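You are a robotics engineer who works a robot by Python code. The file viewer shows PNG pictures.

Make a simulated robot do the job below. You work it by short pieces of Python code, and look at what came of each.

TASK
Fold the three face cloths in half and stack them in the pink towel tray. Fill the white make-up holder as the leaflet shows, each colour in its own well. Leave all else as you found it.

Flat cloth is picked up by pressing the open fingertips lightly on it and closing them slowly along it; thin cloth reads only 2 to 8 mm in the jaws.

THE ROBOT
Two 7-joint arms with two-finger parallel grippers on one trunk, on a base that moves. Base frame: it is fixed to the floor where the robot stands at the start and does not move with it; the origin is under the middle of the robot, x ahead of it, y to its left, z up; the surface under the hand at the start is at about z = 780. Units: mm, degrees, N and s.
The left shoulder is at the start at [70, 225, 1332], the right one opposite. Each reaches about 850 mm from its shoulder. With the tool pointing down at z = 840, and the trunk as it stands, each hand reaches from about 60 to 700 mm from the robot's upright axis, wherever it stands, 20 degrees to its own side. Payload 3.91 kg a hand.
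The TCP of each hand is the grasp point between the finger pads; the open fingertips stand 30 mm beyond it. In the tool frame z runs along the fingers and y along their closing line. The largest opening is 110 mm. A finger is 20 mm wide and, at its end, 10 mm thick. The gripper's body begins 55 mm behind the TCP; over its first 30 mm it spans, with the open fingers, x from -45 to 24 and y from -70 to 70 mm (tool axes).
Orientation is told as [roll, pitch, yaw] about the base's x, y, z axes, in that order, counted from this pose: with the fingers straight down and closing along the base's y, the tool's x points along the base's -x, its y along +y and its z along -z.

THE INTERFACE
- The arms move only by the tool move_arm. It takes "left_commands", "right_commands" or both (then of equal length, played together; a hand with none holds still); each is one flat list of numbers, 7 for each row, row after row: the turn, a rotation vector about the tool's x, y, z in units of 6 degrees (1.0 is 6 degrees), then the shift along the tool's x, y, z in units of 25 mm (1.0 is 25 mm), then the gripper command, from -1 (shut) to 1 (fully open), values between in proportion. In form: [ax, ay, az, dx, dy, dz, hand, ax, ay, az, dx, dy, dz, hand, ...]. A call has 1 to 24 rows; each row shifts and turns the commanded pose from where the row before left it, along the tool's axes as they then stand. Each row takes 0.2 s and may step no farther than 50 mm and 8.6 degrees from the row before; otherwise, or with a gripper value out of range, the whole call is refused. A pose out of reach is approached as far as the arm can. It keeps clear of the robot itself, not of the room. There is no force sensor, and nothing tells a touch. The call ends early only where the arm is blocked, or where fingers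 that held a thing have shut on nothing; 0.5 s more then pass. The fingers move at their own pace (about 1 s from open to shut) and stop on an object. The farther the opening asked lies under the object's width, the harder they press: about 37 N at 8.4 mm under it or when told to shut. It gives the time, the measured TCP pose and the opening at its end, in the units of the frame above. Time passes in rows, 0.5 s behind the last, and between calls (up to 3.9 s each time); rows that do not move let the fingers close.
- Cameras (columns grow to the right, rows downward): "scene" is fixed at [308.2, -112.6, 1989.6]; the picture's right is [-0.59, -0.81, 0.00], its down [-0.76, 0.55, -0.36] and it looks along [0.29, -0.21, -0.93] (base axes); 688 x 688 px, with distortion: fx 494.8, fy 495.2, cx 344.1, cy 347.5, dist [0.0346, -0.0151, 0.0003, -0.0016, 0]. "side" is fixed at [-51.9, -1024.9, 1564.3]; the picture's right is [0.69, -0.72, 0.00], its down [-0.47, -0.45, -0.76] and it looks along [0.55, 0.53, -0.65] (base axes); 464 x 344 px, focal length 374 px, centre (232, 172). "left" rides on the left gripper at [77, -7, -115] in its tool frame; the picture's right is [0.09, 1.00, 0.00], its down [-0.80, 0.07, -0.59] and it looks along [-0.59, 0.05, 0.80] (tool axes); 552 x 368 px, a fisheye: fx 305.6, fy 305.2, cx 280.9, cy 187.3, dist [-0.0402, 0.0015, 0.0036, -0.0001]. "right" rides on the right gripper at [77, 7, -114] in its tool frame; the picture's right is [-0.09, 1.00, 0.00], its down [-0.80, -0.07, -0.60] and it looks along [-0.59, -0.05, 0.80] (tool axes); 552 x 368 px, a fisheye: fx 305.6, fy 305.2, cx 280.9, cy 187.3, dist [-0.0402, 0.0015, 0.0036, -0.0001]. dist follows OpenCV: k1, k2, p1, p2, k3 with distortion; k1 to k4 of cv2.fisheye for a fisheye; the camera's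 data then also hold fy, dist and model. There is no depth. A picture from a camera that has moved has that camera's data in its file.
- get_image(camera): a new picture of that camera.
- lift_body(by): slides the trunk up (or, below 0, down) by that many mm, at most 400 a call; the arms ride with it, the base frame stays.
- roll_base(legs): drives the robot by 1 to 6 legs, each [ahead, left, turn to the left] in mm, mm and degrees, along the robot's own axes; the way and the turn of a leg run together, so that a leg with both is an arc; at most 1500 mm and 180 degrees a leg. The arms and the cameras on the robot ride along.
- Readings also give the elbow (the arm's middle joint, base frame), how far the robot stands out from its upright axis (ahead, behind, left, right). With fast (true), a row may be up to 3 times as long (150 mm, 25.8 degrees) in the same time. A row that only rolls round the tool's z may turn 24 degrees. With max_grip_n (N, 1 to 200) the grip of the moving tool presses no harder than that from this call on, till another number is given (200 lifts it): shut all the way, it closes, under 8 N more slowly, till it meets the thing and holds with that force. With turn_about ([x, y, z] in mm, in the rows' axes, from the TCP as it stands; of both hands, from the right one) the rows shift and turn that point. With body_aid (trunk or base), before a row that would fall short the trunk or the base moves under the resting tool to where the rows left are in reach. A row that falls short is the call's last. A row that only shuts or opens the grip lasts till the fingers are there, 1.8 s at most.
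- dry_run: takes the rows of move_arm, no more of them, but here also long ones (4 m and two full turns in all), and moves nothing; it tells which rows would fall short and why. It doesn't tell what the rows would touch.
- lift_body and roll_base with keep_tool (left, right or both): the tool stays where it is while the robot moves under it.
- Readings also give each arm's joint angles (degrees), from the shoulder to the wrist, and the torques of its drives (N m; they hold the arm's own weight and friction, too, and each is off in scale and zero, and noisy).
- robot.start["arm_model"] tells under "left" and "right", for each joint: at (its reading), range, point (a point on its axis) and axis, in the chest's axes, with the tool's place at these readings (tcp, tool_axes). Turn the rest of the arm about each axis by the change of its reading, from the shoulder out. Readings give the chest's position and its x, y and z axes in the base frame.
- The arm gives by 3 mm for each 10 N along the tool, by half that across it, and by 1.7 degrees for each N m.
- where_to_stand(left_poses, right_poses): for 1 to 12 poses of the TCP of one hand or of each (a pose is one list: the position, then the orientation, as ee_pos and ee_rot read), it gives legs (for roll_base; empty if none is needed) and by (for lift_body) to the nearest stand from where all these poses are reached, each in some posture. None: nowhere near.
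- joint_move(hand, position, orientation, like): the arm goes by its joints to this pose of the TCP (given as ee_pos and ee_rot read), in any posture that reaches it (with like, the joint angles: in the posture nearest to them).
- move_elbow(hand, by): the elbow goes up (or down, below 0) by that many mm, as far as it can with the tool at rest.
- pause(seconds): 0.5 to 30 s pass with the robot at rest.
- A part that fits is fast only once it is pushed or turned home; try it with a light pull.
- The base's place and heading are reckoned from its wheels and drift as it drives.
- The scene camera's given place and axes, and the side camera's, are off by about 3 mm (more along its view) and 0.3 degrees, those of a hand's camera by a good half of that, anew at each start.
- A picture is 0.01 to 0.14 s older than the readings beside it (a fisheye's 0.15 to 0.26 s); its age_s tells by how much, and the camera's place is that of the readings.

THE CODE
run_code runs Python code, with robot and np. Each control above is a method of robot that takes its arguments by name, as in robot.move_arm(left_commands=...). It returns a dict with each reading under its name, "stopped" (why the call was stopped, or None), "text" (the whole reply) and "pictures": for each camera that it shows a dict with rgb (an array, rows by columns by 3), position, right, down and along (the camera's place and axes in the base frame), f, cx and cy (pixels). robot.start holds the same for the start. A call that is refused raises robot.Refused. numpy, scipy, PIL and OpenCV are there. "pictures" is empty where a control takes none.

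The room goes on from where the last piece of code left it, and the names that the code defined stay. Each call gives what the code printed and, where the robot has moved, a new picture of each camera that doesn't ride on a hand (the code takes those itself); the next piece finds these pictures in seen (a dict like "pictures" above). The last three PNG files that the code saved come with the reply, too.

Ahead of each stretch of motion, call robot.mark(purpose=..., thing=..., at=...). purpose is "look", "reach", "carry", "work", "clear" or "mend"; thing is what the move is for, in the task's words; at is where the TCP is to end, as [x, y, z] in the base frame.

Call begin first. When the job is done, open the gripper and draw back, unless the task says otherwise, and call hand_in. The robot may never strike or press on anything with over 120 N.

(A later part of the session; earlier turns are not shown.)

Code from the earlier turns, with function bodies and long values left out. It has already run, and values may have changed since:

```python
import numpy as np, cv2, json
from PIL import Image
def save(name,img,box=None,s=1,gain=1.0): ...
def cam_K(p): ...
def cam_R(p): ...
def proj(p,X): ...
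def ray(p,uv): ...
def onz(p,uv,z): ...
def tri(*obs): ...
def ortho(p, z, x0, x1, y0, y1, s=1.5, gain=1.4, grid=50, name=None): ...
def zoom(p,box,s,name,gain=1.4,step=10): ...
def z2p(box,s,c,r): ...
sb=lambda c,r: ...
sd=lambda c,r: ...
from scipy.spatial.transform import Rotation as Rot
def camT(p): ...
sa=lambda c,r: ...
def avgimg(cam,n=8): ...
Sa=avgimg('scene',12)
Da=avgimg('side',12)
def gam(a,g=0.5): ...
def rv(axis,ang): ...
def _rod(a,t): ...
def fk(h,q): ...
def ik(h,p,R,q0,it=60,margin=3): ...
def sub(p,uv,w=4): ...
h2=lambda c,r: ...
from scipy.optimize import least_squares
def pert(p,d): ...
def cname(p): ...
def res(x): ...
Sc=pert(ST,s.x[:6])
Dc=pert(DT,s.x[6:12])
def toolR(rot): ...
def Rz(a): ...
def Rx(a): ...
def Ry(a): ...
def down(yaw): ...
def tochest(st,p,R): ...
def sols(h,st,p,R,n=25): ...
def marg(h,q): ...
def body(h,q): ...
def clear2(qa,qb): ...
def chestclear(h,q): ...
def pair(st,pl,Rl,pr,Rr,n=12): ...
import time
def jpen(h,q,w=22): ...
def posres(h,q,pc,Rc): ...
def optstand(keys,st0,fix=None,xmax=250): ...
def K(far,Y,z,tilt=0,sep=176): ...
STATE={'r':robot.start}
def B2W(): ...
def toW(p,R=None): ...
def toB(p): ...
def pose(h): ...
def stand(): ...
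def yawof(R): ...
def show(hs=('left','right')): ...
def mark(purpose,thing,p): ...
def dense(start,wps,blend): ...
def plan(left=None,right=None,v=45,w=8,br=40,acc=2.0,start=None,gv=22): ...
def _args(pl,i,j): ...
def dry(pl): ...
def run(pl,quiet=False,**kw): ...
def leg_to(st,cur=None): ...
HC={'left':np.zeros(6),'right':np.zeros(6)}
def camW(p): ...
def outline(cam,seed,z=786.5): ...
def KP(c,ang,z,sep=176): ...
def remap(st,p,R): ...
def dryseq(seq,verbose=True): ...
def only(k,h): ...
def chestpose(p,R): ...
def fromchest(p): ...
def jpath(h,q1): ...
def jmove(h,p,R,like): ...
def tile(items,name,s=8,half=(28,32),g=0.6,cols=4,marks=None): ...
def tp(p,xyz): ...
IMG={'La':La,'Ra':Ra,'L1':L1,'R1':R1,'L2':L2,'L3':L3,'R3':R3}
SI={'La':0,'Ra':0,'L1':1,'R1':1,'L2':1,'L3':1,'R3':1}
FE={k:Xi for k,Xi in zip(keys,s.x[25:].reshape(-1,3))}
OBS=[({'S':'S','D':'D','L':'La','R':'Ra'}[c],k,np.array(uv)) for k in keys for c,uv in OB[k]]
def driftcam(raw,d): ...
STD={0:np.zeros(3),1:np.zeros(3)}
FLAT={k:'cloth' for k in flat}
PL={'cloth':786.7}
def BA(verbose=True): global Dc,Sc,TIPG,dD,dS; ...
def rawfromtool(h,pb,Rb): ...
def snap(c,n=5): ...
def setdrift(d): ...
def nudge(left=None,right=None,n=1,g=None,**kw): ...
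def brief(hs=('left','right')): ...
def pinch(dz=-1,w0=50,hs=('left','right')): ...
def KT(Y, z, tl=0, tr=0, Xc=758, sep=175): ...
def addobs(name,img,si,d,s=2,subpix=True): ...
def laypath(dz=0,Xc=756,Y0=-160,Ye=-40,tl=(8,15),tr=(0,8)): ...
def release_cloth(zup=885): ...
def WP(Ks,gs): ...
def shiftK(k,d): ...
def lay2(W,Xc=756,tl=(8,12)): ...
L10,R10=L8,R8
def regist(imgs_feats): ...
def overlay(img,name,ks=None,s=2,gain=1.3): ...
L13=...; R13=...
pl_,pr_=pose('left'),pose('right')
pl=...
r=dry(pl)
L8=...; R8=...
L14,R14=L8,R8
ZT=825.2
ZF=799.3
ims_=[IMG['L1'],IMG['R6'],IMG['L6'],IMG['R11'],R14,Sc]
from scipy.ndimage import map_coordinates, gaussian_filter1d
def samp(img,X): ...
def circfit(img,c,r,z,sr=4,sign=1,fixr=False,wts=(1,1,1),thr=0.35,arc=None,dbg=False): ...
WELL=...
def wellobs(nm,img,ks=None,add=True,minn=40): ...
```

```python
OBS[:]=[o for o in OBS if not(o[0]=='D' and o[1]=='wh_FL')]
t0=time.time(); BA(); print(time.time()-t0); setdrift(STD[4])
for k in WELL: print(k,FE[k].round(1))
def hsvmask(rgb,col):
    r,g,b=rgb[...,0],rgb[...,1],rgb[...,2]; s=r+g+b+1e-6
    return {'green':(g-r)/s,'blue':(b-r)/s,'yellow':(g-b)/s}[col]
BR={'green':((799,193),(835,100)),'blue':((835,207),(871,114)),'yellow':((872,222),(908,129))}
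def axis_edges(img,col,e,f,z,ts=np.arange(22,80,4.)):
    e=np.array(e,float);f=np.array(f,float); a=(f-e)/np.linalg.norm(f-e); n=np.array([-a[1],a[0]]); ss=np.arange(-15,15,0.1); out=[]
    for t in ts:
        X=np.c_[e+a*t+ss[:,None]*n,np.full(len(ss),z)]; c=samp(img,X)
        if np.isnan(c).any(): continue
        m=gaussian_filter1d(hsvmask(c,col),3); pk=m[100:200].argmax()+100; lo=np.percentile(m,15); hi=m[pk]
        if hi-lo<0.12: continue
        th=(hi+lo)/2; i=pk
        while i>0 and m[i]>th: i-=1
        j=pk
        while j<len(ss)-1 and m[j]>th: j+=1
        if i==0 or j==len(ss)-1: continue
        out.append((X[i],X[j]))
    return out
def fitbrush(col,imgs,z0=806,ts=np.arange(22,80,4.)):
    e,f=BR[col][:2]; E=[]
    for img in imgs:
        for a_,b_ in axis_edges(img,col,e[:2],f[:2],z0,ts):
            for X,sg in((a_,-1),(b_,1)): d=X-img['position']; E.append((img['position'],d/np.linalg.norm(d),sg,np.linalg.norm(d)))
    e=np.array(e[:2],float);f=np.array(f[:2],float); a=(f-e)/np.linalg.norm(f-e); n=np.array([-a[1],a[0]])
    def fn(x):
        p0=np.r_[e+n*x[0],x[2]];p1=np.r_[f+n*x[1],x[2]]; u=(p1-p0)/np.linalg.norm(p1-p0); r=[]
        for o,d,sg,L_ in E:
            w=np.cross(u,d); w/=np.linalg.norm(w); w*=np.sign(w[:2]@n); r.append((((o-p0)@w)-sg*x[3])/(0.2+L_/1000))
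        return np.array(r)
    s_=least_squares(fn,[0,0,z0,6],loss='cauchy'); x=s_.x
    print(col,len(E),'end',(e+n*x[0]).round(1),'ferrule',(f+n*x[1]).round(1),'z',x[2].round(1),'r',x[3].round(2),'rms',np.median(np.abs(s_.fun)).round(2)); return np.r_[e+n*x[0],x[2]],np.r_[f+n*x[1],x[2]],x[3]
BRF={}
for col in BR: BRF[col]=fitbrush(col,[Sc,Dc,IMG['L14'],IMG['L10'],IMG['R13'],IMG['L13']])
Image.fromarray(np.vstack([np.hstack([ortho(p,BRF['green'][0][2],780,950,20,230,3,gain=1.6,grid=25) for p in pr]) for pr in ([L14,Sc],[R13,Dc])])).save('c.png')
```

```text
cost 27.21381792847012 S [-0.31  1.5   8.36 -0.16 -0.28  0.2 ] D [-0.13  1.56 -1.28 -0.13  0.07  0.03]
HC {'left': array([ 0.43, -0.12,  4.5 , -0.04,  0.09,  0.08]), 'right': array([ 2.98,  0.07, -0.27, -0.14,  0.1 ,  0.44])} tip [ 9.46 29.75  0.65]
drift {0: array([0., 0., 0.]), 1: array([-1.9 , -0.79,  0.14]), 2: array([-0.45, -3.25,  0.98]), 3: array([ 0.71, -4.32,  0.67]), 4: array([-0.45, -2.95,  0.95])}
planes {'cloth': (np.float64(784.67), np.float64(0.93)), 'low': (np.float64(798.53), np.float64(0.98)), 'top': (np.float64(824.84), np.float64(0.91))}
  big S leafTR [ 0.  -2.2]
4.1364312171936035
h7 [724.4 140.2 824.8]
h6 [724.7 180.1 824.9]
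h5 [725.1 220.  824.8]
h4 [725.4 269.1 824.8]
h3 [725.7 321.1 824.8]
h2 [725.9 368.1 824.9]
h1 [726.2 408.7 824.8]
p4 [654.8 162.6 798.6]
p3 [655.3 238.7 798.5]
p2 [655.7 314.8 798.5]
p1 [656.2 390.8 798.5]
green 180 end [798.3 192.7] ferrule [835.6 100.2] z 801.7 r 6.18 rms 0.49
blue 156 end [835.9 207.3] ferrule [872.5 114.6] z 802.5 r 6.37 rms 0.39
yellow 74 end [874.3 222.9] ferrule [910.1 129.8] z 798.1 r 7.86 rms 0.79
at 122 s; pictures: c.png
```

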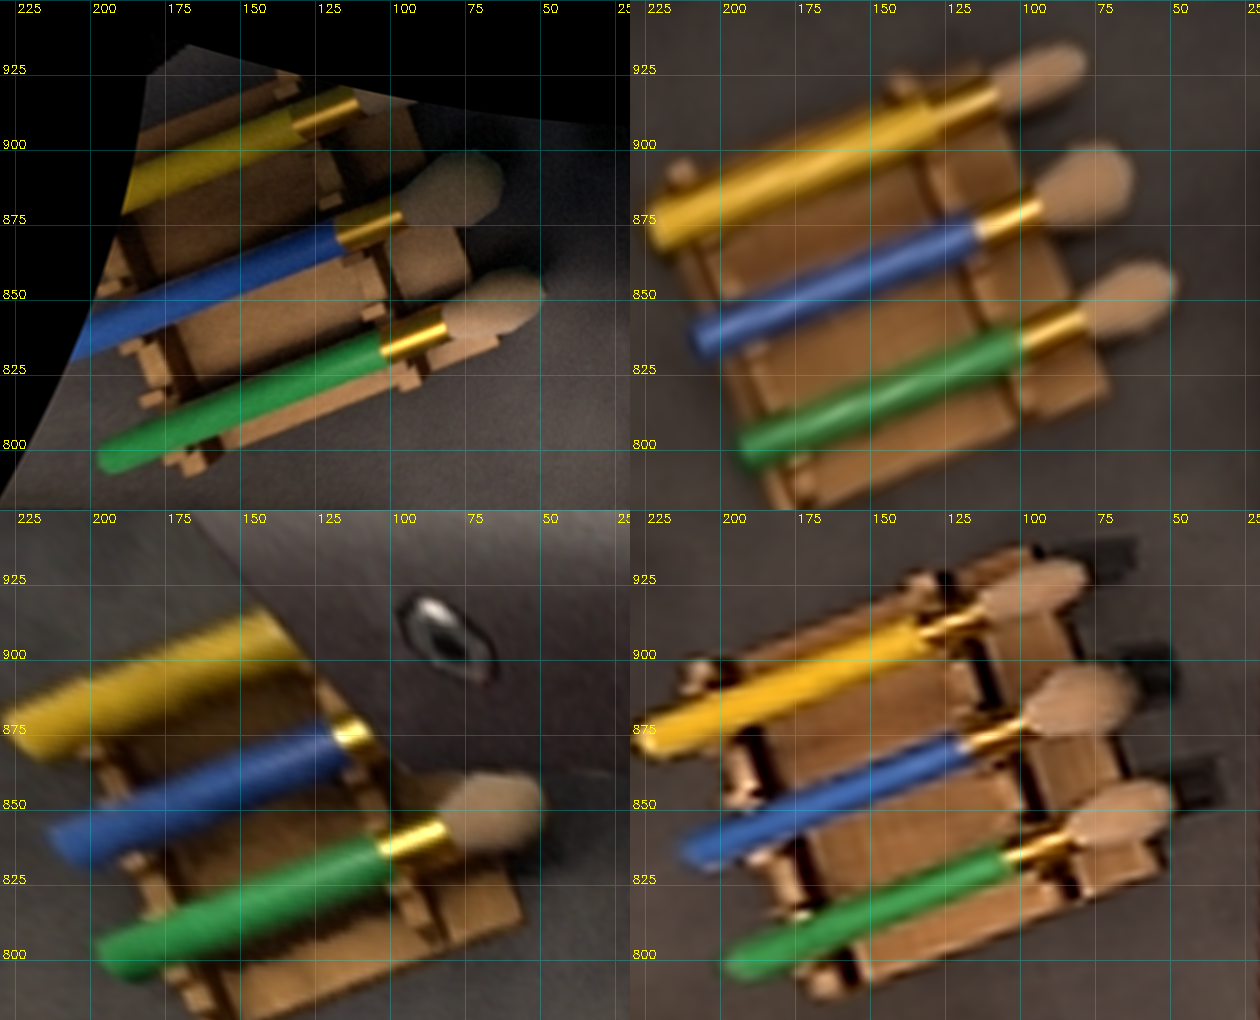

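```python
IT={'pink':(sb(479,99),sd(822,415)),'red':(sb(510,196),sd(733,404)),'cream':(sb(133,265),sd(655,303)),'brownpot':(sb(151,114),sd(757,295)),'orangepot':(sb(259,113),sd(773,331)),
'purple':(sb(64,326),sd(599,261)),'beige':(sb(149,359),sd(579,281)),'brownbottle':(sb(195,180),sd(699,279))}
ITP={k:tri((Sc,a),(Dc,b))[0] for k,(a,b) in IT.items()}
for k in ITP: print(k,ITP[k].round(1))
q=dict(Dc); q['rgb']=gam(Da['rgb'],0.6).astype(np.float32); a=ortho(q,782,900,1100,-100,900,1.3,gain=1,grid=50)
q=dict(Sc); q['rgb']=gam(Sa['rgb'],0.6).astype(np.float32); b=ortho(q,782,900,1100,-100,900,1.3,gain=1,grid=50)
q=dict(IMG['R1']); q['rgb']=gam(q['rgb'],0.6).astype(np.float32); c=ortho(q,782,900,1100,-400,600,1.3,gain=1,grid=50)
Image.fromarray(np.vstack([a,b,c])).save('a.png')
AV=np.array([0.372,-0.928,0]); AV/=np.linalg.norm(AV); BZ=803.5
BEND={'green':np.array([798.3,193.5,BZ]),'blue':np.array([835.6,208,BZ]),'yellow':np.array([872.8,222.6,BZ])}
ALPHA=35; GZ=23; GL=65
def brush_in_tool(al=ALPHA): # unit vector handle->head in tool frame
    return np.array([np.cos(np.radians(al)),0,-np.sin(np.radians(al))])
def brush_pick(col,lean=10,al=ALPHA,end=None,av=None):
    av=AV if av is None else av; end=BEND[col] if end is None else end
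    upv=rv(av,np.radians(lean))@[0,0,1.]
    if upv[0]>0: upv=rv(av,-np.radians(lean))@[0,0,1.]
    c,s_=np.cos(np.radians(al)),np.sin(np.radians(al))
    z=-upv*c-av*s_; x=av*c-upv*s_; R=np.c_[x,np.cross(z,x),z]
    return end+av*GL-GZ*z,R
def brush_ins(well,az,zend,al=ALPHA):
    d=Rz(az)@[1.,0,0]; c,s_=np.cos(np.radians(al)),np.sin(np.radians(al)); Z=np.array([0,0,1.])
    z=d*c-Z*s_; x=Z*c+d*s_; R=np.c_[x,np.cross(z,x),z]
    return np.r_[FE[well][:2],zend+GL]-GZ*z,R
print(brush_pick('blue'),brush_ins('h5',45,790)[1]@brush_in_tool())
def tiltdown(yaw,t): # wrist leans toward the camera side by t
    return down(yaw)@Ry(-t)
print(tiltdown(-90,20)[:,2])
keys_=[{'right':brush_pick('yellow')},{'right':brush_pick('green')},{'right':brush_ins('h5',45,790)},{'right':brush_ins('h7',45,845)},
{'left':((570,803,826),down(0))},{'left':((373,738,870),tiltdown(-90,15))},{'left':((725,280,905),tiltdown(-90,15))},{'left':((650,163,830),tiltdown(0,8))}]
stM,QM=optstand(keys_,(250,130,10,1280),xmax=265)
```

```text
pink [715.3 556.  806. ]
red [629.3 477.3 856. ]
cream [446.5 739.8 806.5]
brownpot [570.8 802.9 805.8]
orangepot [614.7 719.9 805.8]
purple [370.  737.8 857. ]
beige [375.6 657.8 870.7]
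brownbottle [518.8 706.8 871.5]
(array([861.65708745, 134.20460113, 822.05426753]), array([[ 0.39723964, -0.91409906, -0.08138534],
       [-0.72327795, -0.36642764,  0.58532024],
       [-0.56486252, -0.17364818, -0.80670728]])) [7.73961781e-19 6.44537384e-17 1.00000000e+00]
[ 2.09426937e-17 -3.42020143e-01 -9.39692621e-01]
cost 6.1 stand [ 266.  117.   17. 1337.]
    {'right': ([67, 17, -127, 33, -13, 45, 41], 123, np.float64(0.1))} 
    {'right': ([70, 35, -121, 64, -18, 28, 34], 170, np.float64(0.0))} 
    {'right': ([36, 42, -97, 101, 25, -34, -124], 106, np.float64(0.0))} 
    {'right': ([-17, 42, -29, 118, -2, -27, -150], 93, np.float64(0.0))} 
    {'left': ([30, 22, 33, 42, 0, -79, -56], 131, np.float64(0.0))} 
    {'left': ([26, 85, -64, 73, -60, 19, -30], 271, np.float64(0.0))} 
    {'left': ([77, 18, -105, 74, -59, 5, 39], 137, np.float64(0.0))} 
    {'left': ([18, 1, -49, 78, -53, -78, 85], 25, np.float64(0.2))}
at 122 s; pictures: a.png
```

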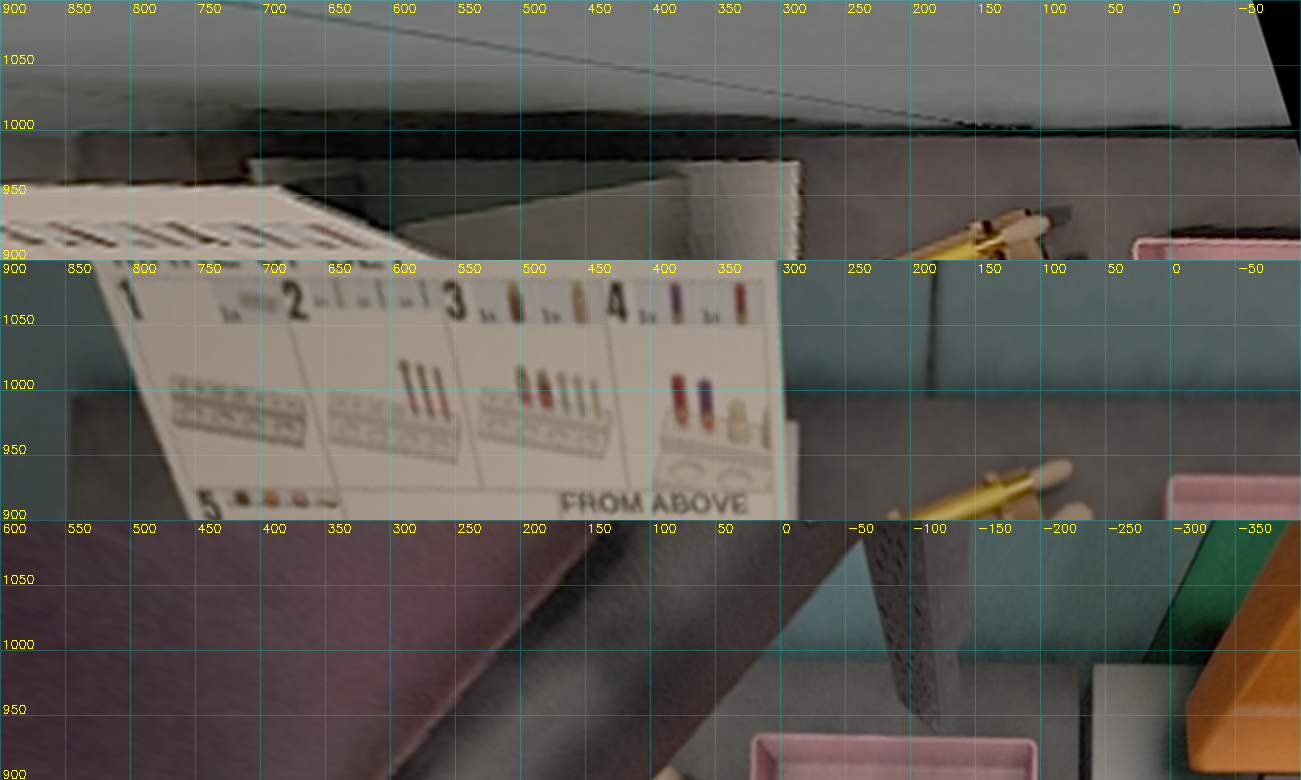

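```python
def boxpts(lo,hi,st=10):
    g=[np.linspace(a,b,max(2,int(np.ceil((b-a)/st))+1)) for a,b in zip(lo,hi)]; P_=np.stack(np.meshgrid(*g,indexing='ij'),-1).reshape(-1,3)
    return P_[((P_==np.array(lo))|(P_==np.array(hi))).any(1)]
def gpts(h,w):
    cy=-7 if h=='left' else 7; an=np.linspace(0,2*np.pi,20,endpoint=False)
    f=np.vstack([boxpts((-10,w/2,10),(10,w/2+11,30),5),boxpts((-11,w/2,-55),(11,w/2+19,10),6)])
    return {'finger':np.vstack([f,f*[1,-1,1]]),'body':boxpts((-45,-70,-100),(26,70,-55)),'cam':boxpts((62,cy-20,-150),(112,cy+20,-100)),
     'wrist':np.vstack([np.c_[50*np.cos(an),50*np.sin(an),np.full(20,z)] for z in range(-100,-250,-15)])}
def dbox(P_,lo,hi):
    d=np.maximum(np.array(lo)-P_,P_-np.array(hi)); return np.linalg.norm(np.maximum(d,0),axis=1)+np.minimum(d.max(1),0)
def dcyl(P_,c,r,z0,z1):
    d=np.c_[np.linalg.norm(P_[:,:2]-np.array(c[:2]),axis=1)-r,np.maximum(z0-P_[:,2],P_[:,2]-z1)]; return np.linalg.norm(np.maximum(d,0),axis=1)+np.minimum(d.max(1),0)
def dseg(P_,a,b,r):
    t=np.clip((P_-a)@(b-a)/np.sum((b-a)**2),0,1); return np.linalg.norm(P_-a-t[:,None]*(b-a),axis=1)-r
def dleaf(P_):
    n=np.array([-259,0,149.]);n/=np.linalg.norm(n); d=np.c_[(P_-[786,0,785])@n,283-P_[:,1],P_[:,1]-712,P_[:,2]-1050]; return np.linalg.norm(np.maximum(d,0),axis=1)+np.minimum(d.max(1),0)
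OB_={'wall':lambda P_:1005-P_[:,0],'table':lambda P_:P_[:,2]-782,'tray':lambda P_:dbox(P_,(597,-190,780),(915,10,826)),'leaflet':dleaf,
'holderlow':lambda P_:dbox(P_,(616,116,780),(695,436,798.6)),'holdertop':lambda P_:dbox(P_,(692,116,780),(758,436,825)),'case':lambda P_:dbox(P_,(640,-500,780),(1000,-255,900))}
def lying(col): 
    e=BEND[col].copy(); OB_['b_'+col]=lambda P_:np.minimum(dseg(P_,e+AV*6,e+AV*122,6.3),dseg(P_,e+AV*135,e+AV*143,12))
for col in BEND: lying(col)
def standing(name,c,r,z1): c=np.array(c[:2]); OB_[name]=lambda P_:dcyl(P_,c,r,780,z1)
def brush_standing(col,well):
    c=FE[well][:2].copy(); OB_['b_'+col]=lambda P_:np.minimum(dcyl(P_,c,7,780,915),dcyl(P_,c,14,912,946))
for k,p in ITP.items(): standing(k,p,{'red':9.5,'purple':9.5,'beige':15.5,'brownbottle':15.5}.get(k,24),p[2]+1)
def sweep(pl,h,ignore=(),held=None,lim=25):
    d=pl[h]; best={}; p0,R0_=pl[h].get('start',pose(h)); Ps=[p0]+list(d['P']); Rs=[R0_]+list(d['R'])
    for i in range(len(d['P'])):
        w=max((d['rows'][i,6]+1)*55,0 if held is None else held[0]); G=gpts(h,w)
        if held is not None: G['held']=held[1]
        for t in(0.5,1):
            p=Ps[i]+(Ps[i+1]-Ps[i])*t; R=Rs[i]@Rot.from_rotvec(Rot.from_matrix(Rs[i].T@Rs[i+1]).as_rotvec()*t).as_matrix()
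            for g,pts in G.items():
                W_=p+pts@R.T
                for o,f in OB_.items():
                    if o in ignore or (g,o) in ignore: continue
                    m=f(W_).min()
                    if m<best.get((g,o),(lim,))[0]: best[(g,o)]=(m,i)
    print('clear:',', '.join(f'{g}/{o} {m:.0f}@{i}' for (g,o),(m,i) in sorted(best.items(),key=lambda t:t[1][0]))); return best
def brushpts(al=ALPHA):
    a=brush_in_tool(al); g=np.array([0,0,GZ]); an=np.linspace(0,2*np.pi,8,endpoint=False); n=np.cross(a,[0,1,0])
    return np.vstack([g+a*t+r*(np.outer(np.cos(an),n)+np.outer(np.sin(an),[0,1,0])) for t,r in[(-GL,4),(-GL+6,6),(-40,6),(-20,6),(0,6),(30,6),(57,6),(75,12),(90,4)]])
def up_(pr,dz,dxy=(0,0)): return (pr[0]+[dxy[0],dxy[1],dz],pr[1])
def back_(pr,d): return (pr[0]-d*pr[1][:,2],pr[1])
def slerpR(A_,B_,t): return A_@Rot.from_rotvec(Rot.from_matrix(A_.T@B_).as_rotvec()*t).as_matrix()
for az in(20,45):
    pk=brush_pick('blue'); ins=brush_ins('h5',az,843)
    print(az,'angle',np.degrees(Rot.from_matrix(pk[1].T@ins[1]).magnitude()))
    pl=plan(right=[(*up_(pk,35),0),((pk[0]+ins[0])/2*[1,1,0]+[0,0,930],slerpR(pk[1],ins[1],.5),0),(*ins,0)],start={'right':(*pk,0)},br=25); pl['right']['start']=pk
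    sweep(pl,'right',ignore=('b_blue',),held=(12,brushpts()))
for M in[(255,125,15,1332),(255,125,20,1332),(255,125,15,1290)]:
  for az in(20,45):
    seq=[]
    for col,well in(('blue','h5'),('green','h6'),('yellow','h7')):
        pk=brush_pick(col); ins=brush_ins(well,az,843); md=((pk[0]+ins[0])/2*[1,1,0]+[0,0,930],slerpR(pk[1],ins[1],.5))
        seq+=[up_(pk,50),pk,md,ins,brush_ins(well,az,788),back_(brush_ins(well,az,788),60),md]
    r=dryseq([(M,{'right':s_,'left':((500,600,950),down(-90))}) for s_ in seq],False); print(M,az,r['text'][:250])
```

```text
20 angle 113.4142631557656
clear: finger/b_green 9@0, finger/table 13@0, cam/tray 14@0, finger/b_yellow 15@0, held/table 15@0, held/b_green 16@0, held/b_yellow 17@0, held/holdertop 18@15
45 angle 127.86490627452497
clear: finger/b_green 9@0, finger/table 13@0, cam/tray 14@0, finger/b_yellow 15@0, held/table 15@0, held/b_green 16@0, held/b_yellow 17@0, held/holdertop 18@17
(255, 125, 15, 1332) 20 every row is in reach
(255, 125, 15, 1332) 45 every row is in reach
(255, 125, 20, 1332) 20 right hand would fall short: row 12 (row 12: joint 3 at its end (1 is at the shoulder); short by 25.0 mm and 0.0 degrees; another posture of the arm reaches the last pose; with body_aid the robot looks for a place from which the rows are in reach)
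(255, 125, 20, 1332) 45 every row is in reach
(255, 125, 15, 1290) 20 every row is in reach
(255, 125, 15, 1290) 45 every row is in reach
at 122 s; pictures: scene, side
```

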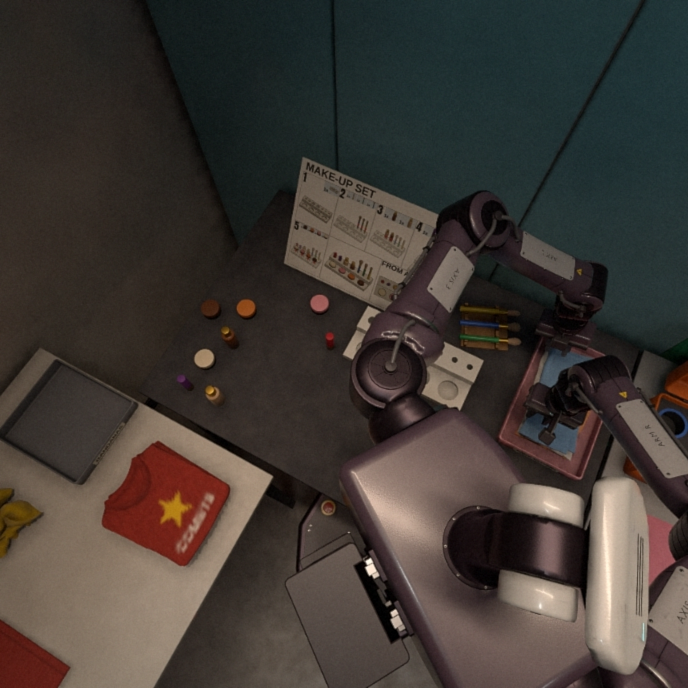

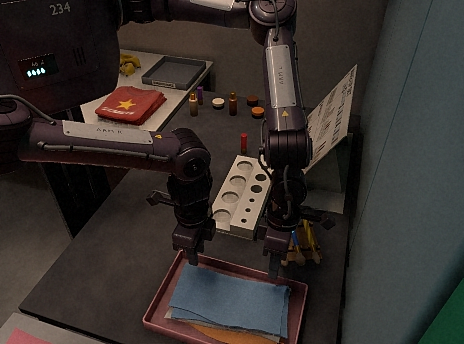

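```python
M=(255,125,15,1331)
def lp_(xy,ztip,yaw,t):
    R=tiltdown(yaw,t); return (np.r_[np.array(xy[:2],float),ztip]-30*R[:,2],R)
seq=[(np.array([506,470,960.]),down(-90))]
for it,w in(('brownbottle','h4'),('beige','h3'),('purple','h2'),('red','h1')):
    seq+=[lp_(ITP[it],835,-90,15),lp_(ITP[it],900,-90,15),lp_(FE[w],900,-90,15),lp_(FE[w],838,-90,15)]
r=dryseq([(M,{'left':s_,'right':((520,-200,980),down(45))}) for s_ in seq],False); print(r['text'][:250])
seq=[(np.array([506,470,960.]),down(-90))]
for it,w in(('brownpot','p4'),('orangepot','p3'),('pink','p2'),('cream','p1')):
    seq+=[lp_(ITP[it],796,0,8),lp_(ITP[it],850,0,8),lp_(FE[w],850,0,8),lp_(FE[w],801,0,8)]
r=dryseq([(M,{'left':s_,'right':((520,-200,980),down(45))}) for s_ in seq],False); print(r['text'][:250])
tl_=remap(M,np.array([506,470,960.]),down(-90)); tr_=remap(M,np.array([712,185,950.]),down(95)); print(tl_[0],tr_[0])
pl=plan(left=[((820,0,935),slerpR(pose('left')[1],tl_[1],.2),34),(*tl_,44)],right=[((655,-55,925),down(8),26),(*tr_,26)],v=42,br=40)
r=dry(pl); sweep(pl,'left');sweep(pl,'right')
```

```text
every row is in reach
refused row 16 goes too far
Traceback (most recent call last):
  File "code51", line 12, in <module>
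    r=dryseq([(M,{'left':s_,'right':((520,-200,980),down(45))}) for s_ in seq],False); print(r['text'][:250])
                                                                                             ~^^^^^^^^
TypeError: 'NoneType' object is not subscriptable
at 122 s; pictures: scene, side
```

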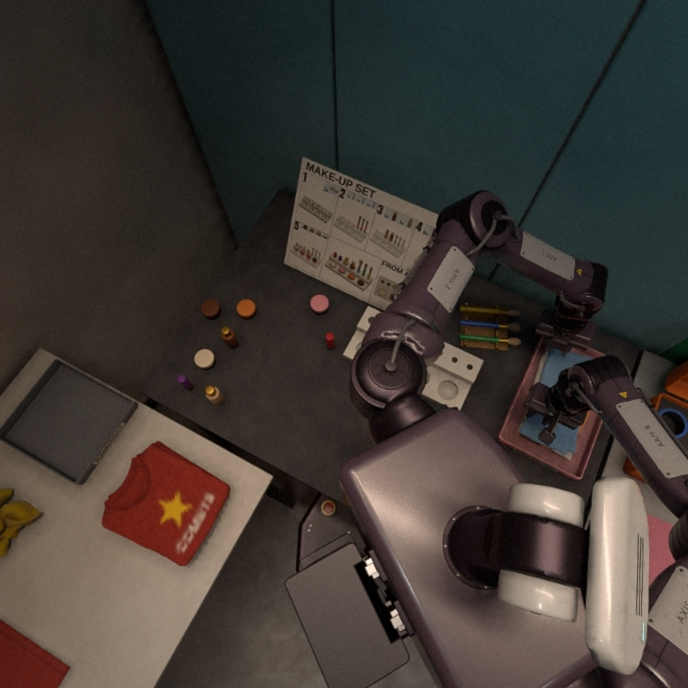

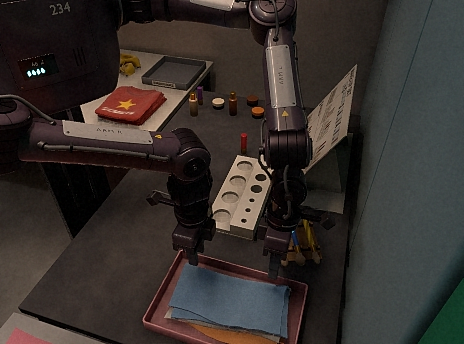

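```python
for grp in((('brownpot','p4'),('orangepot','p3')),(('pink','p2'),('cream','p1'))):
  for yaw in(0,-15):
    seq=[(np.array([506,470,960.]),down(-90))]
    for it,w in grp: seq+=[lp_(ITP[it],850,yaw,8),lp_(ITP[it],796,yaw,8),lp_(ITP[it],850,yaw,8),lp_(FE[w],850,yaw,8),lp_(FE[w],801,yaw,8)]
    r=dryseq([(M,{'left':s_,'right':((520,-200,980),down(45))}) for s_ in seq],False); print(yaw,r['text'][:250])
tl_=remap(M,np.array([506,470,960.]),down(-90)); tr_=remap(M,np.array([712,185,950.]),down(95)); print(tl_[0],tr_[0])
pl=plan(left=[((820,0,935),slerpR(pose('left')[1],tl_[1],.2),34),(*tl_,44)],right=[((655,-55,925),down(8),26),(*tr_,26)],v=42,br=40)
r=dry(pl); sweep(pl,'left');_=sweep(pl,'right')
```

```text
0 every row is in reach
-15 every row is in reach
0 every row is in reach
-15 every row is in reach
[673.44586726 157.30647404 959.5       ] [ 587.23362537 -183.61646351  949.5       ]
dry 9 rows: every row is in reach
clear: 
clear:
at 122 s; pictures: scene, side
```

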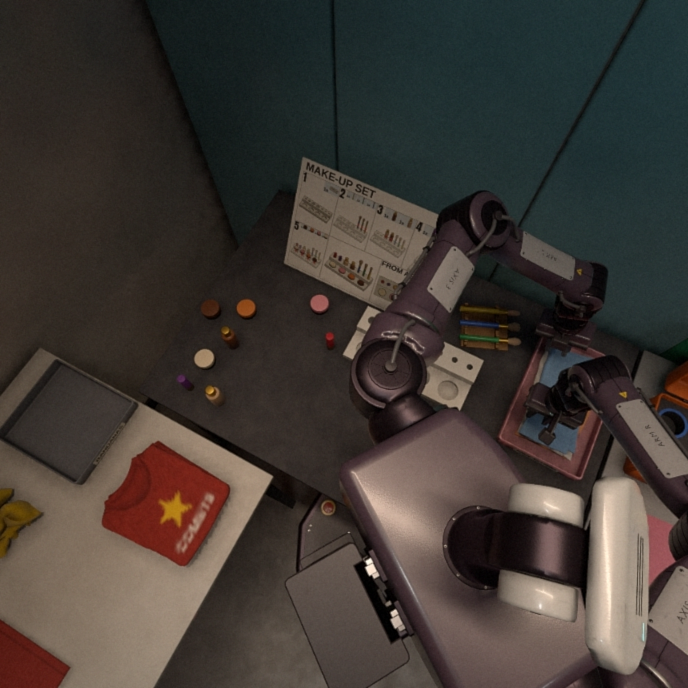

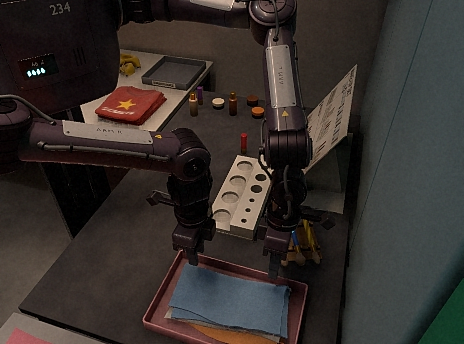

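```python
mark('reach','blue brush',brush_pick('blue')[0]); run(pl)
lg=leg_to(M); print(lg); r=robot.roll_base(legs=[lg]); STATE['r']=r; show()
L15=snap('left');R15=snap('right')
overlay(L15,'a.png');overlay(R15,'b.png')
Sn=snap('scene'); Dn=snap('side'); save('c.png',Dn['rgb'],(120,200,320,344),6,1.4)
```

```text
rows 9 err {'left': array([-1. ,  0.1, -0.2]), 'right': array([0.1, 0.9, 0.6])}
left [672.4 157.4 959.3] yaw -139.9 z-axis [ 0.006 -0.002 -1.   ] w 43.8 q [98, 67, -124, 127, -67, -14, 42] tq [9.36, -3.0, 6.73, 1.81, -0.13, 0.09, 0.13] elb [ 697.  420. 1339.]
right [ 587.3 -182.7  950.1] yaw 44.7 z-axis [ 0.001 -0.004 -1.   ] w 26.4 q [96, 17, -121, 94, -61, 4, 87] tq [16.47, -0.74, 7.91, -1.39, -0.11, -0.03, 0.0] elb [ 373. -319. 1355.]
t 124.0 stand [ 247.8  128.2  -35.1 1331.8] stopped None
[7.9, -2.0, 50.1]
left [506.6 471.2 959.4] yaw -89.6 z-axis [ 0.003  0.004 -1.   ] w 43.8 q [98, 67, -123, 127, -67, -14, 42] tq [9.31, -2.24, 6.27, 1.44, -0.02, 0.02, 0.05] elb [ 320.  658. 1339.]
right [713.7 188.1 950. ] yaw 95.0 z-axis [ 0.004 -0.001 -1.   ] w 26.4 q [96, 17, -121, 94, -61, 4, 87] tq [16.25, -0.66, 8.1, -1.53, -0.07, 0.0, 0.03] elb [ 682.  -63. 1355.]
t 126.8 stand [ 252.   130.7   15.1 1331.7] stopped None
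at 127 s; pictures: scene, side, a.png, b.png, c.png
```

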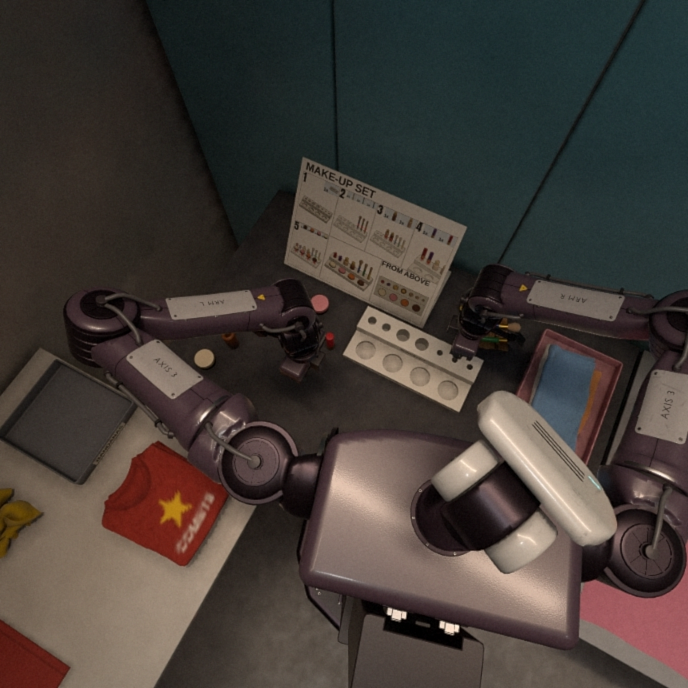

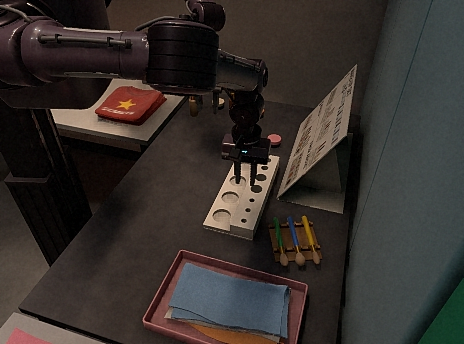

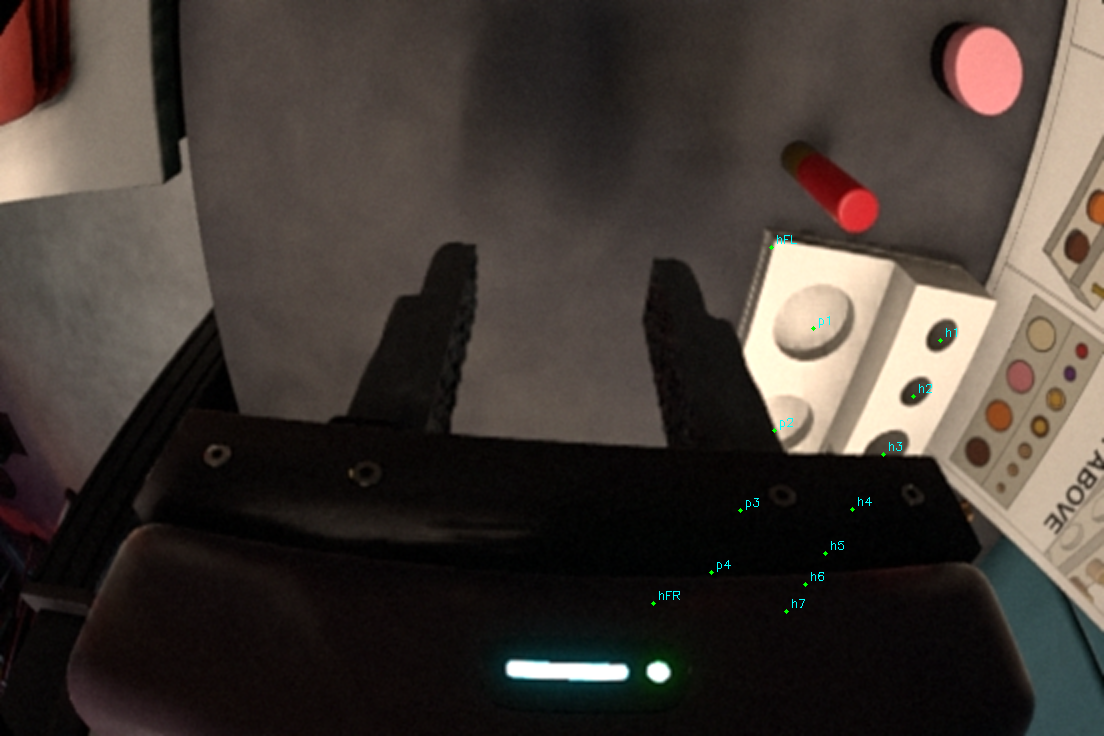

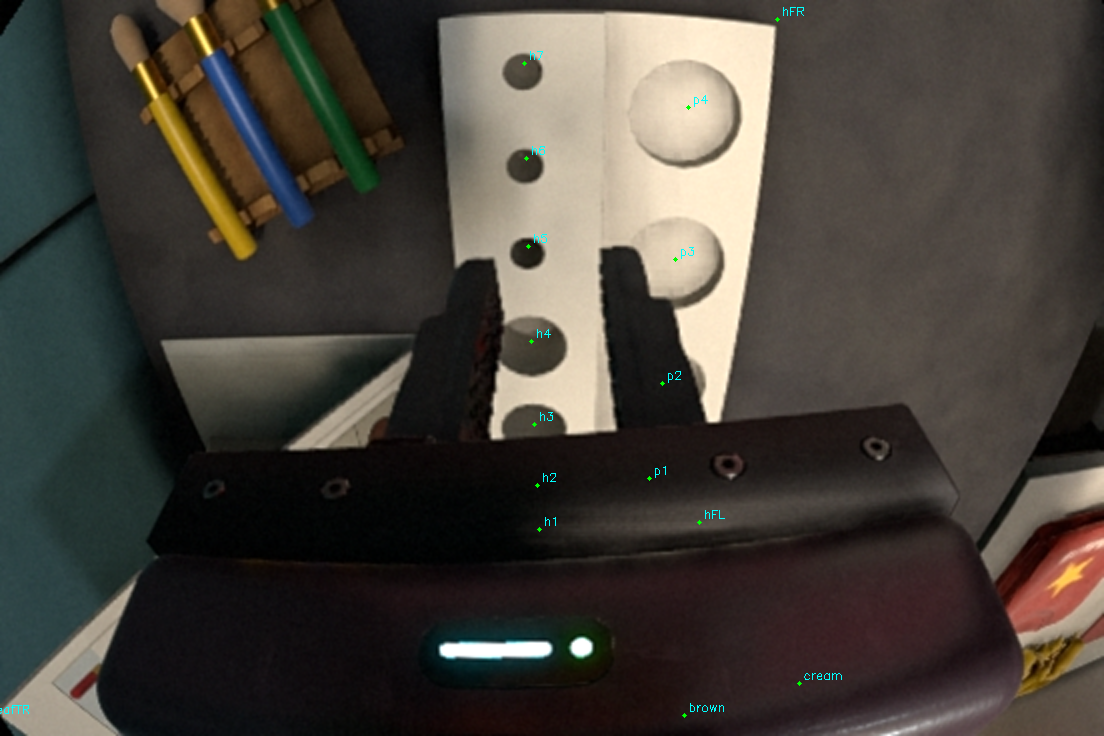

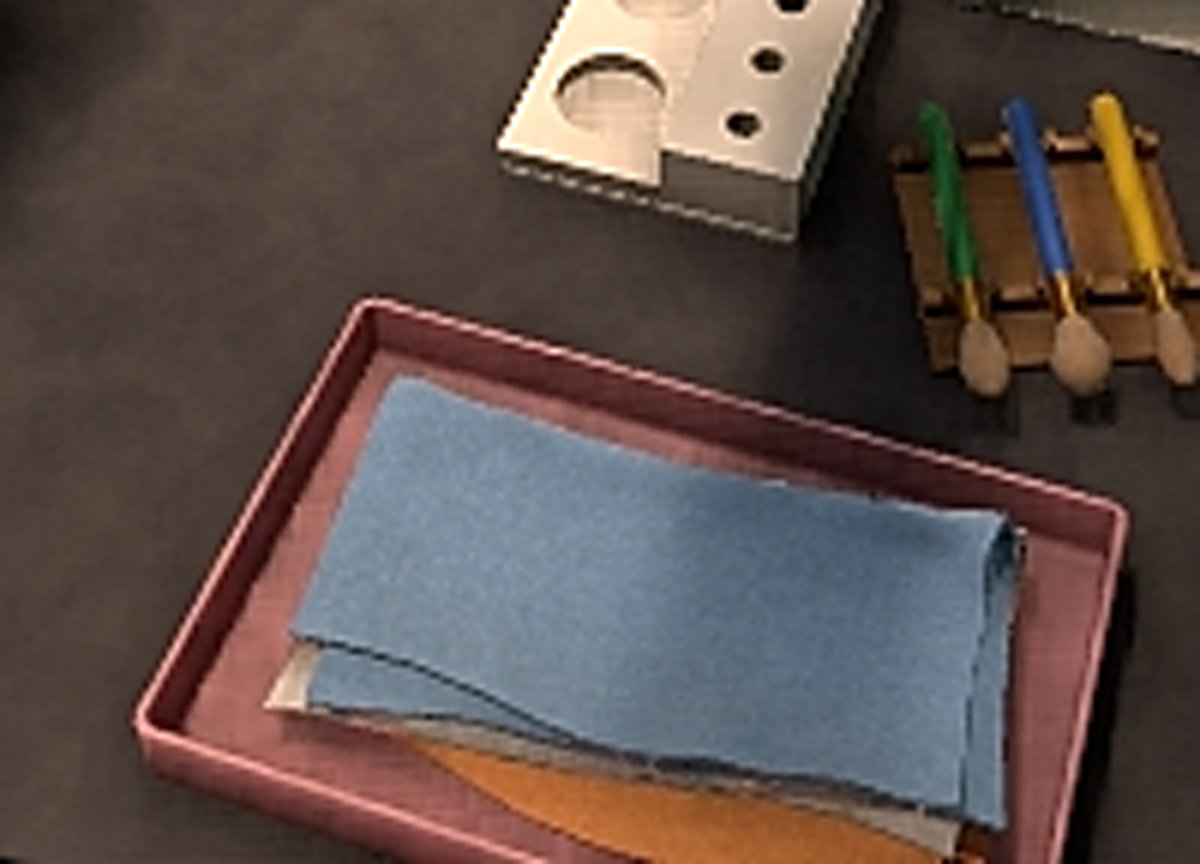

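```python
d=regist([(R15,{'h7':h2(522,71),'h6':h2(525,165),'h5':h2(527,253),'p4':h2(684,113)}),(L15,{'h1':h2(941,335),'h2':h2(916,391),'p1':h2(813,322)})]); STD[5]=d; setdrift(d)
def refresh(p,si): p.update({k:v for k,v in pert(driftcam(p['raw'],STD[si]),HC[p['hand']]).items() if k in('position','right','down','along')})
for nm,p in(('L15',L15),('R15',R15)): refresh(p,5); IMG[nm]=p; SI[nm]=5; wellobs(nm,p)
BA(); setdrift(STD[5]); show()
for k in WELL: print(k,FE[k].round(1),end='; ')
print()
for col in BR: BRF[col]=fitbrush(col,[Sc,Dc,IMG['L14'],IMG['L10'],IMG['R13'],IMG['R15']],803)
Image.fromarray(np.vstack([np.hstack([ortho(p,803.5,780,950,20,240,3,gain=1.6,grid=25) for p in pr]) for pr in ([L14,Sc],[R15,Dc])])).save('c.png')
Image.fromarray(np.hstack([ortho(R15,z,700,750,245,295,6,gain=1.5,grid=25) for z in (824.8,795,790,786)])).save('a.png')
Image.fromarray(np.hstack([ortho(IMG['L11'],z,620,690,280,350,5,gain=1.0,grid=25) for z in (798.5,790,787,784)])).save('b.png')
```

```text
drift [-2.52 -1.39  0.56] res [-0.1  0.1 -0.4  0.4 -0.1 -0.   0.8  0.2 -0.  -0.2 -0.7  0.4  0.4  0.9]
L15 {'h2': ([726.2, 368.4], np.float64(10.7), 71), 'h1': ([726.7, 408.3], np.float64(10.8), 69), 'p1': ([656.4, 391.2], np.float64(25.3), 53)}
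R15 {'h7': ([724.2, 140.3], np.float64(7.6), 72), 'h6': ([724.6, 180.3], np.float64(7.4), 72), 'h5': ([725.1, 220.1], np.float64(7.4), 72), 'h4': ([725.7, 269.0], np.float64(17.0), 56), 'h3': ([726.3, 321.0], np.float64(17.0), 42), 'p4': ([654.7, 162.9], np.float64(25.6), 51)}
cost 27.500629263921304 S [-0.28  1.49  8.35 -0.16 -0.28  0.2 ] D [-0.13  1.53 -1.32 -0.13  0.07  0.04]
HC {'left': array([ 0.43, -0.12,  4.48, -0.04,  0.1 ,  0.08]), 'right': array([ 2.97,  0.06, -0.28, -0.15,  0.1 ,  0.43])} tip [ 9.46 29.75  0.66]
drift {0: array([0., 0., 0.]), 1: array([-1.92, -0.74,  0.14]), 2: array([-0.46, -3.11,  0.96]), 3: array([ 0.7 , -4.3 ,  0.67]), 4: array([-0.42, -2.97,  0.95]), 5: array([-1.84, -3.6 ,  0.73])}
planes {'cloth': (np.float64(784.67), np.float64(0.92)), 'low': (np.float64(798.5), np.float64(0.94)), 'top': (np.float64(824.82), np.float64(0.89))}
  big S leafTR [ 0.  -2.2]
left [507.  468.6 959.4] yaw -89.8 z-axis [ 0.003  0.004 -1.   ] w 43.8 q [98, 67, -123, 127, -67, -14, 42] tq [9.31, -2.24, 6.27, 1.44, -0.02, 0.02, 0.05] elb [ 321.  657. 1339.]
right [713.1 184.7 950. ] yaw 94.8 z-axis [ 0.004 -0.001 -1.   ] w 26.4 q [96, 17, -121, 94, -61, 4, 87] tq [16.25, -0.66, 8.1, -1.53, -0.07, 0.0, 0.03] elb [ 681.  -67. 1355.]
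t 126.8 stand [ 251.1  129.1   14.9 1331.7] stopped None
h7 [724.4 140.2 824.8]; h6 [724.7 180.2 824.8]; h5 [725.1 220.1 824.8]; h4 [725.5 269.1 824.8]; h3 [725.9 321.1 824.8]; h2 [725.9 368.2 824.8]; h1 [726.2 408.3 824.8]; p4 [654.8 162.6 798.5]; p3 [655.3 238.7 798.5]; p2 [655.8 314.8 798.5]; p1 [656.2 390.8 798.5]; 
green 180 end [798.4 192.8] ferrule [835.5 100.2] z 801.5 r 6.22 rms 0.39
blue 172 end [835.8 207.3] ferrule [872.7 114.6] z 802.0 r 6.4 rms 0.48
yellow 138 end [874.3 222.9] ferrule [910.3 129.9] z 798.1 r 7.53 rms 1.16
at 127 s; pictures: c.png, a.png, b.png
```

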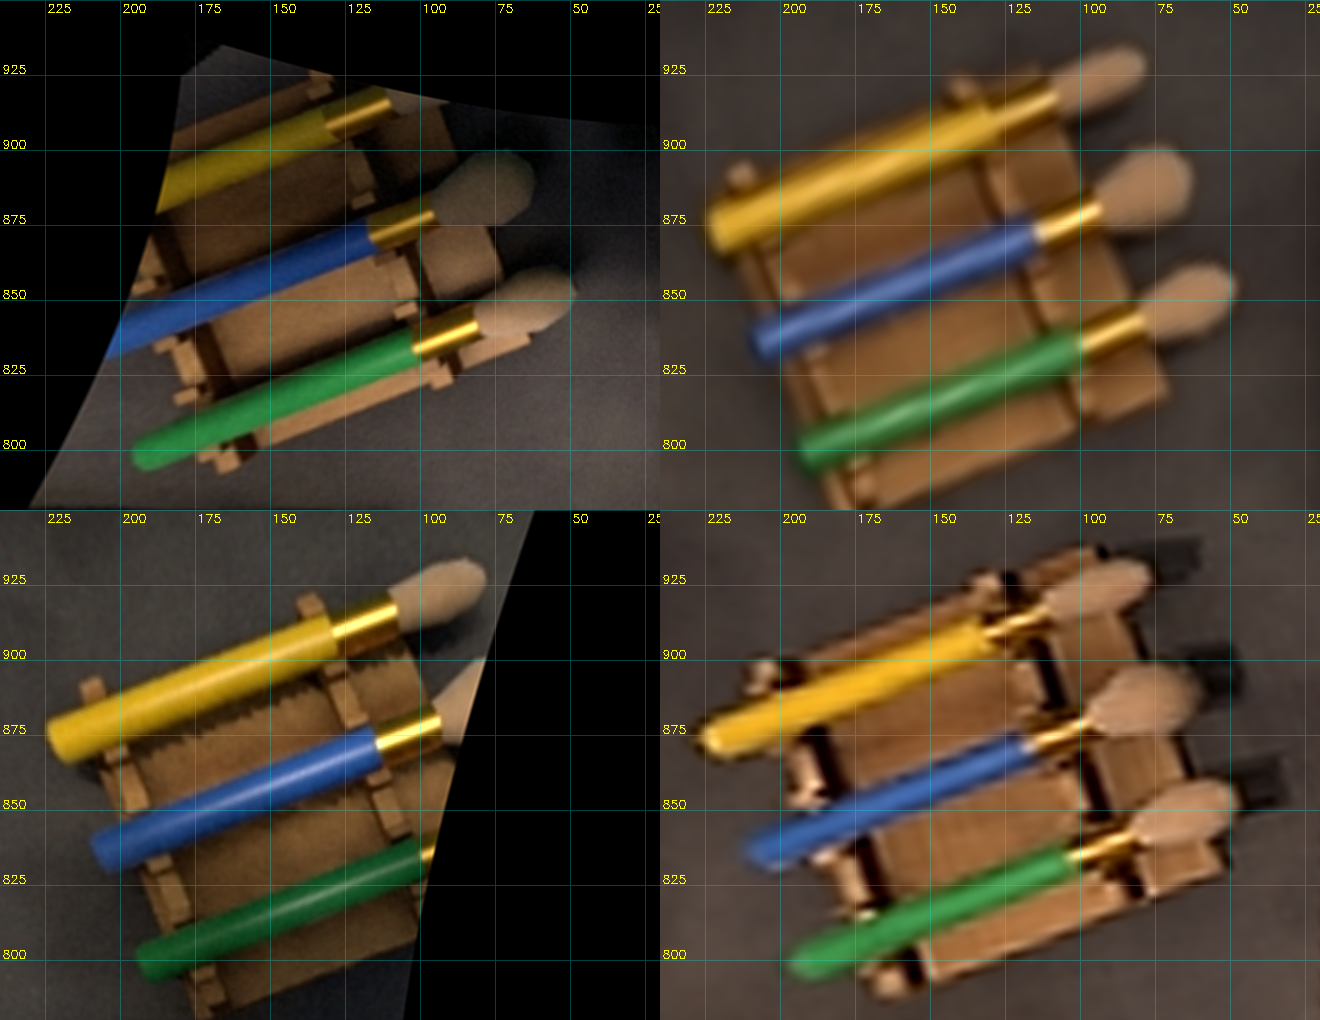

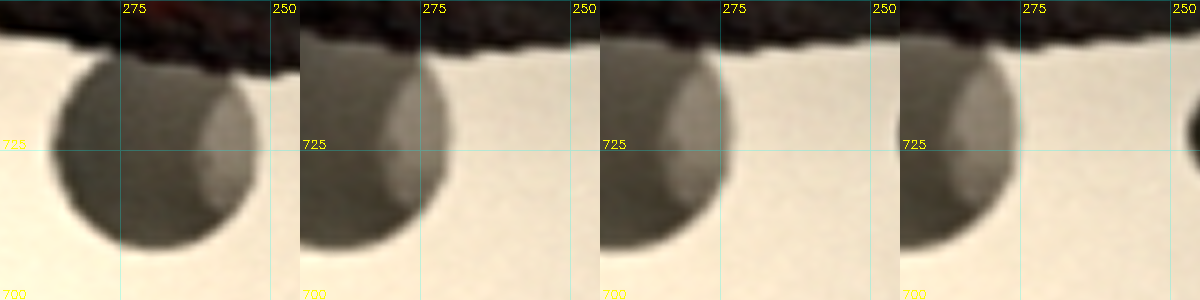

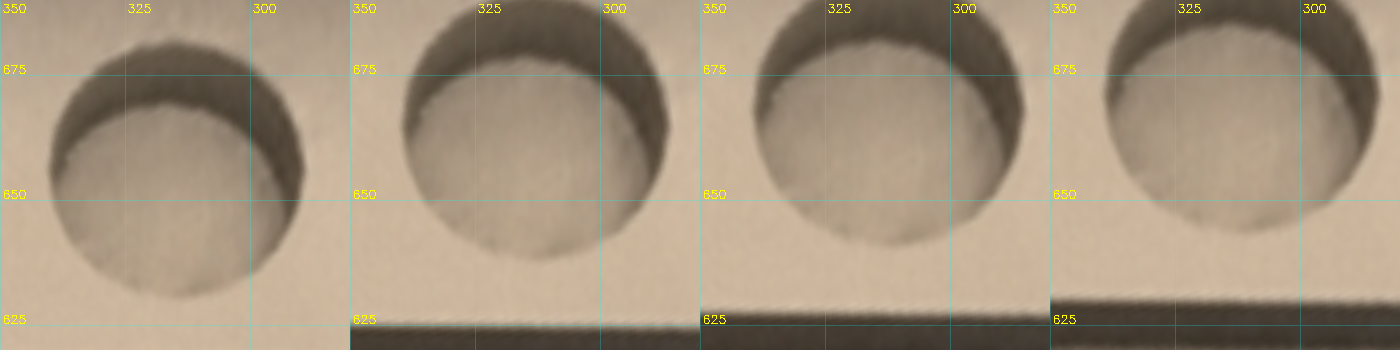

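```python
BZ=802.7
BEND.update({'green':np.array([798.6,192.8,BZ]),'blue':np.array([835.8,207.4,BZ]),'yellow':np.array([873.0,222.2,BZ])})
for col in BEND: lying(col)
pk=brush_pick('blue'); hv=back_(pk,35)
pl=plan(right=[(back_(pk,85)[0]+[0,0,8],slerpR(pose('right')[1],pk[1],.85),26),(*hv,26)],v=[42,20],br=35)
r=dry(pl); _=sweep(pl,'right')
pl2=plan(right=[(*pk,26)],start={'right':(*hv,26)},v=10); pl2['right']['start']=hv; _=sweep(pl2,'right')
if 'every row' in r['text']:
    mark('reach','blue brush',pk[0]); run(pl)
    R16=snap('right')
    def drawline(img,pts,name,s=2,box=None,gain=1.5,extra=()):
        box=box or (0,0,img['rgb'].shape[1],img['rgb'].shape[0])
        a=np.ascontiguousarray(cv2.resize(np.clip(img['rgb'][box[1]:box[3],box[0]:box[2]]*gain,0,255).astype(np.uint8),None,fx=s,fy=s,interpolation=cv2.INTER_CUBIC))
        for col,Pp in[((0,255,0),pts),((255,0,255),extra)]:
            if len(Pp):
                for u,v in proj(img,Pp): cv2.circle(a,(int(round((u-box[0]+.5)*s)),int(round((v-box[1]+.5)*s))),1,col,-1)
        Image.fromarray(a).save(name)
    drawline(R16,np.vstack([BEND[c]+np.outer(np.arange(0,156,5),AV) for c in BEND]),'a.png')
```

```text
dry 10 rows: every row is in reach
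clear: finger/b_green 12@9, finger/b_blue 15@9, finger/b_yellow 22@9
clear: finger/b_green 1@5, finger/table 5@5, finger/b_blue 7@5, finger/b_yellow 7@5, cam/tray 8@5
rows 10 err {'right': array([0.1, 0.2, 0.4])}
right [864.8 113.3 849.9] yaw 118.4 z-axis [-0.082  0.586 -0.806] w 26.4 q [75, 31, -122, 56, -22, 36, 33] tq [18.78, 0.82, 6.46, -2.31, 0.82, 0.4, -0.05] elb [ 662. -142. 1252.]
t 129.5 stand [ 251.1  129.1   14.9 1332.2] stopped None
at 130 s; pictures: scene, side, a.png
```

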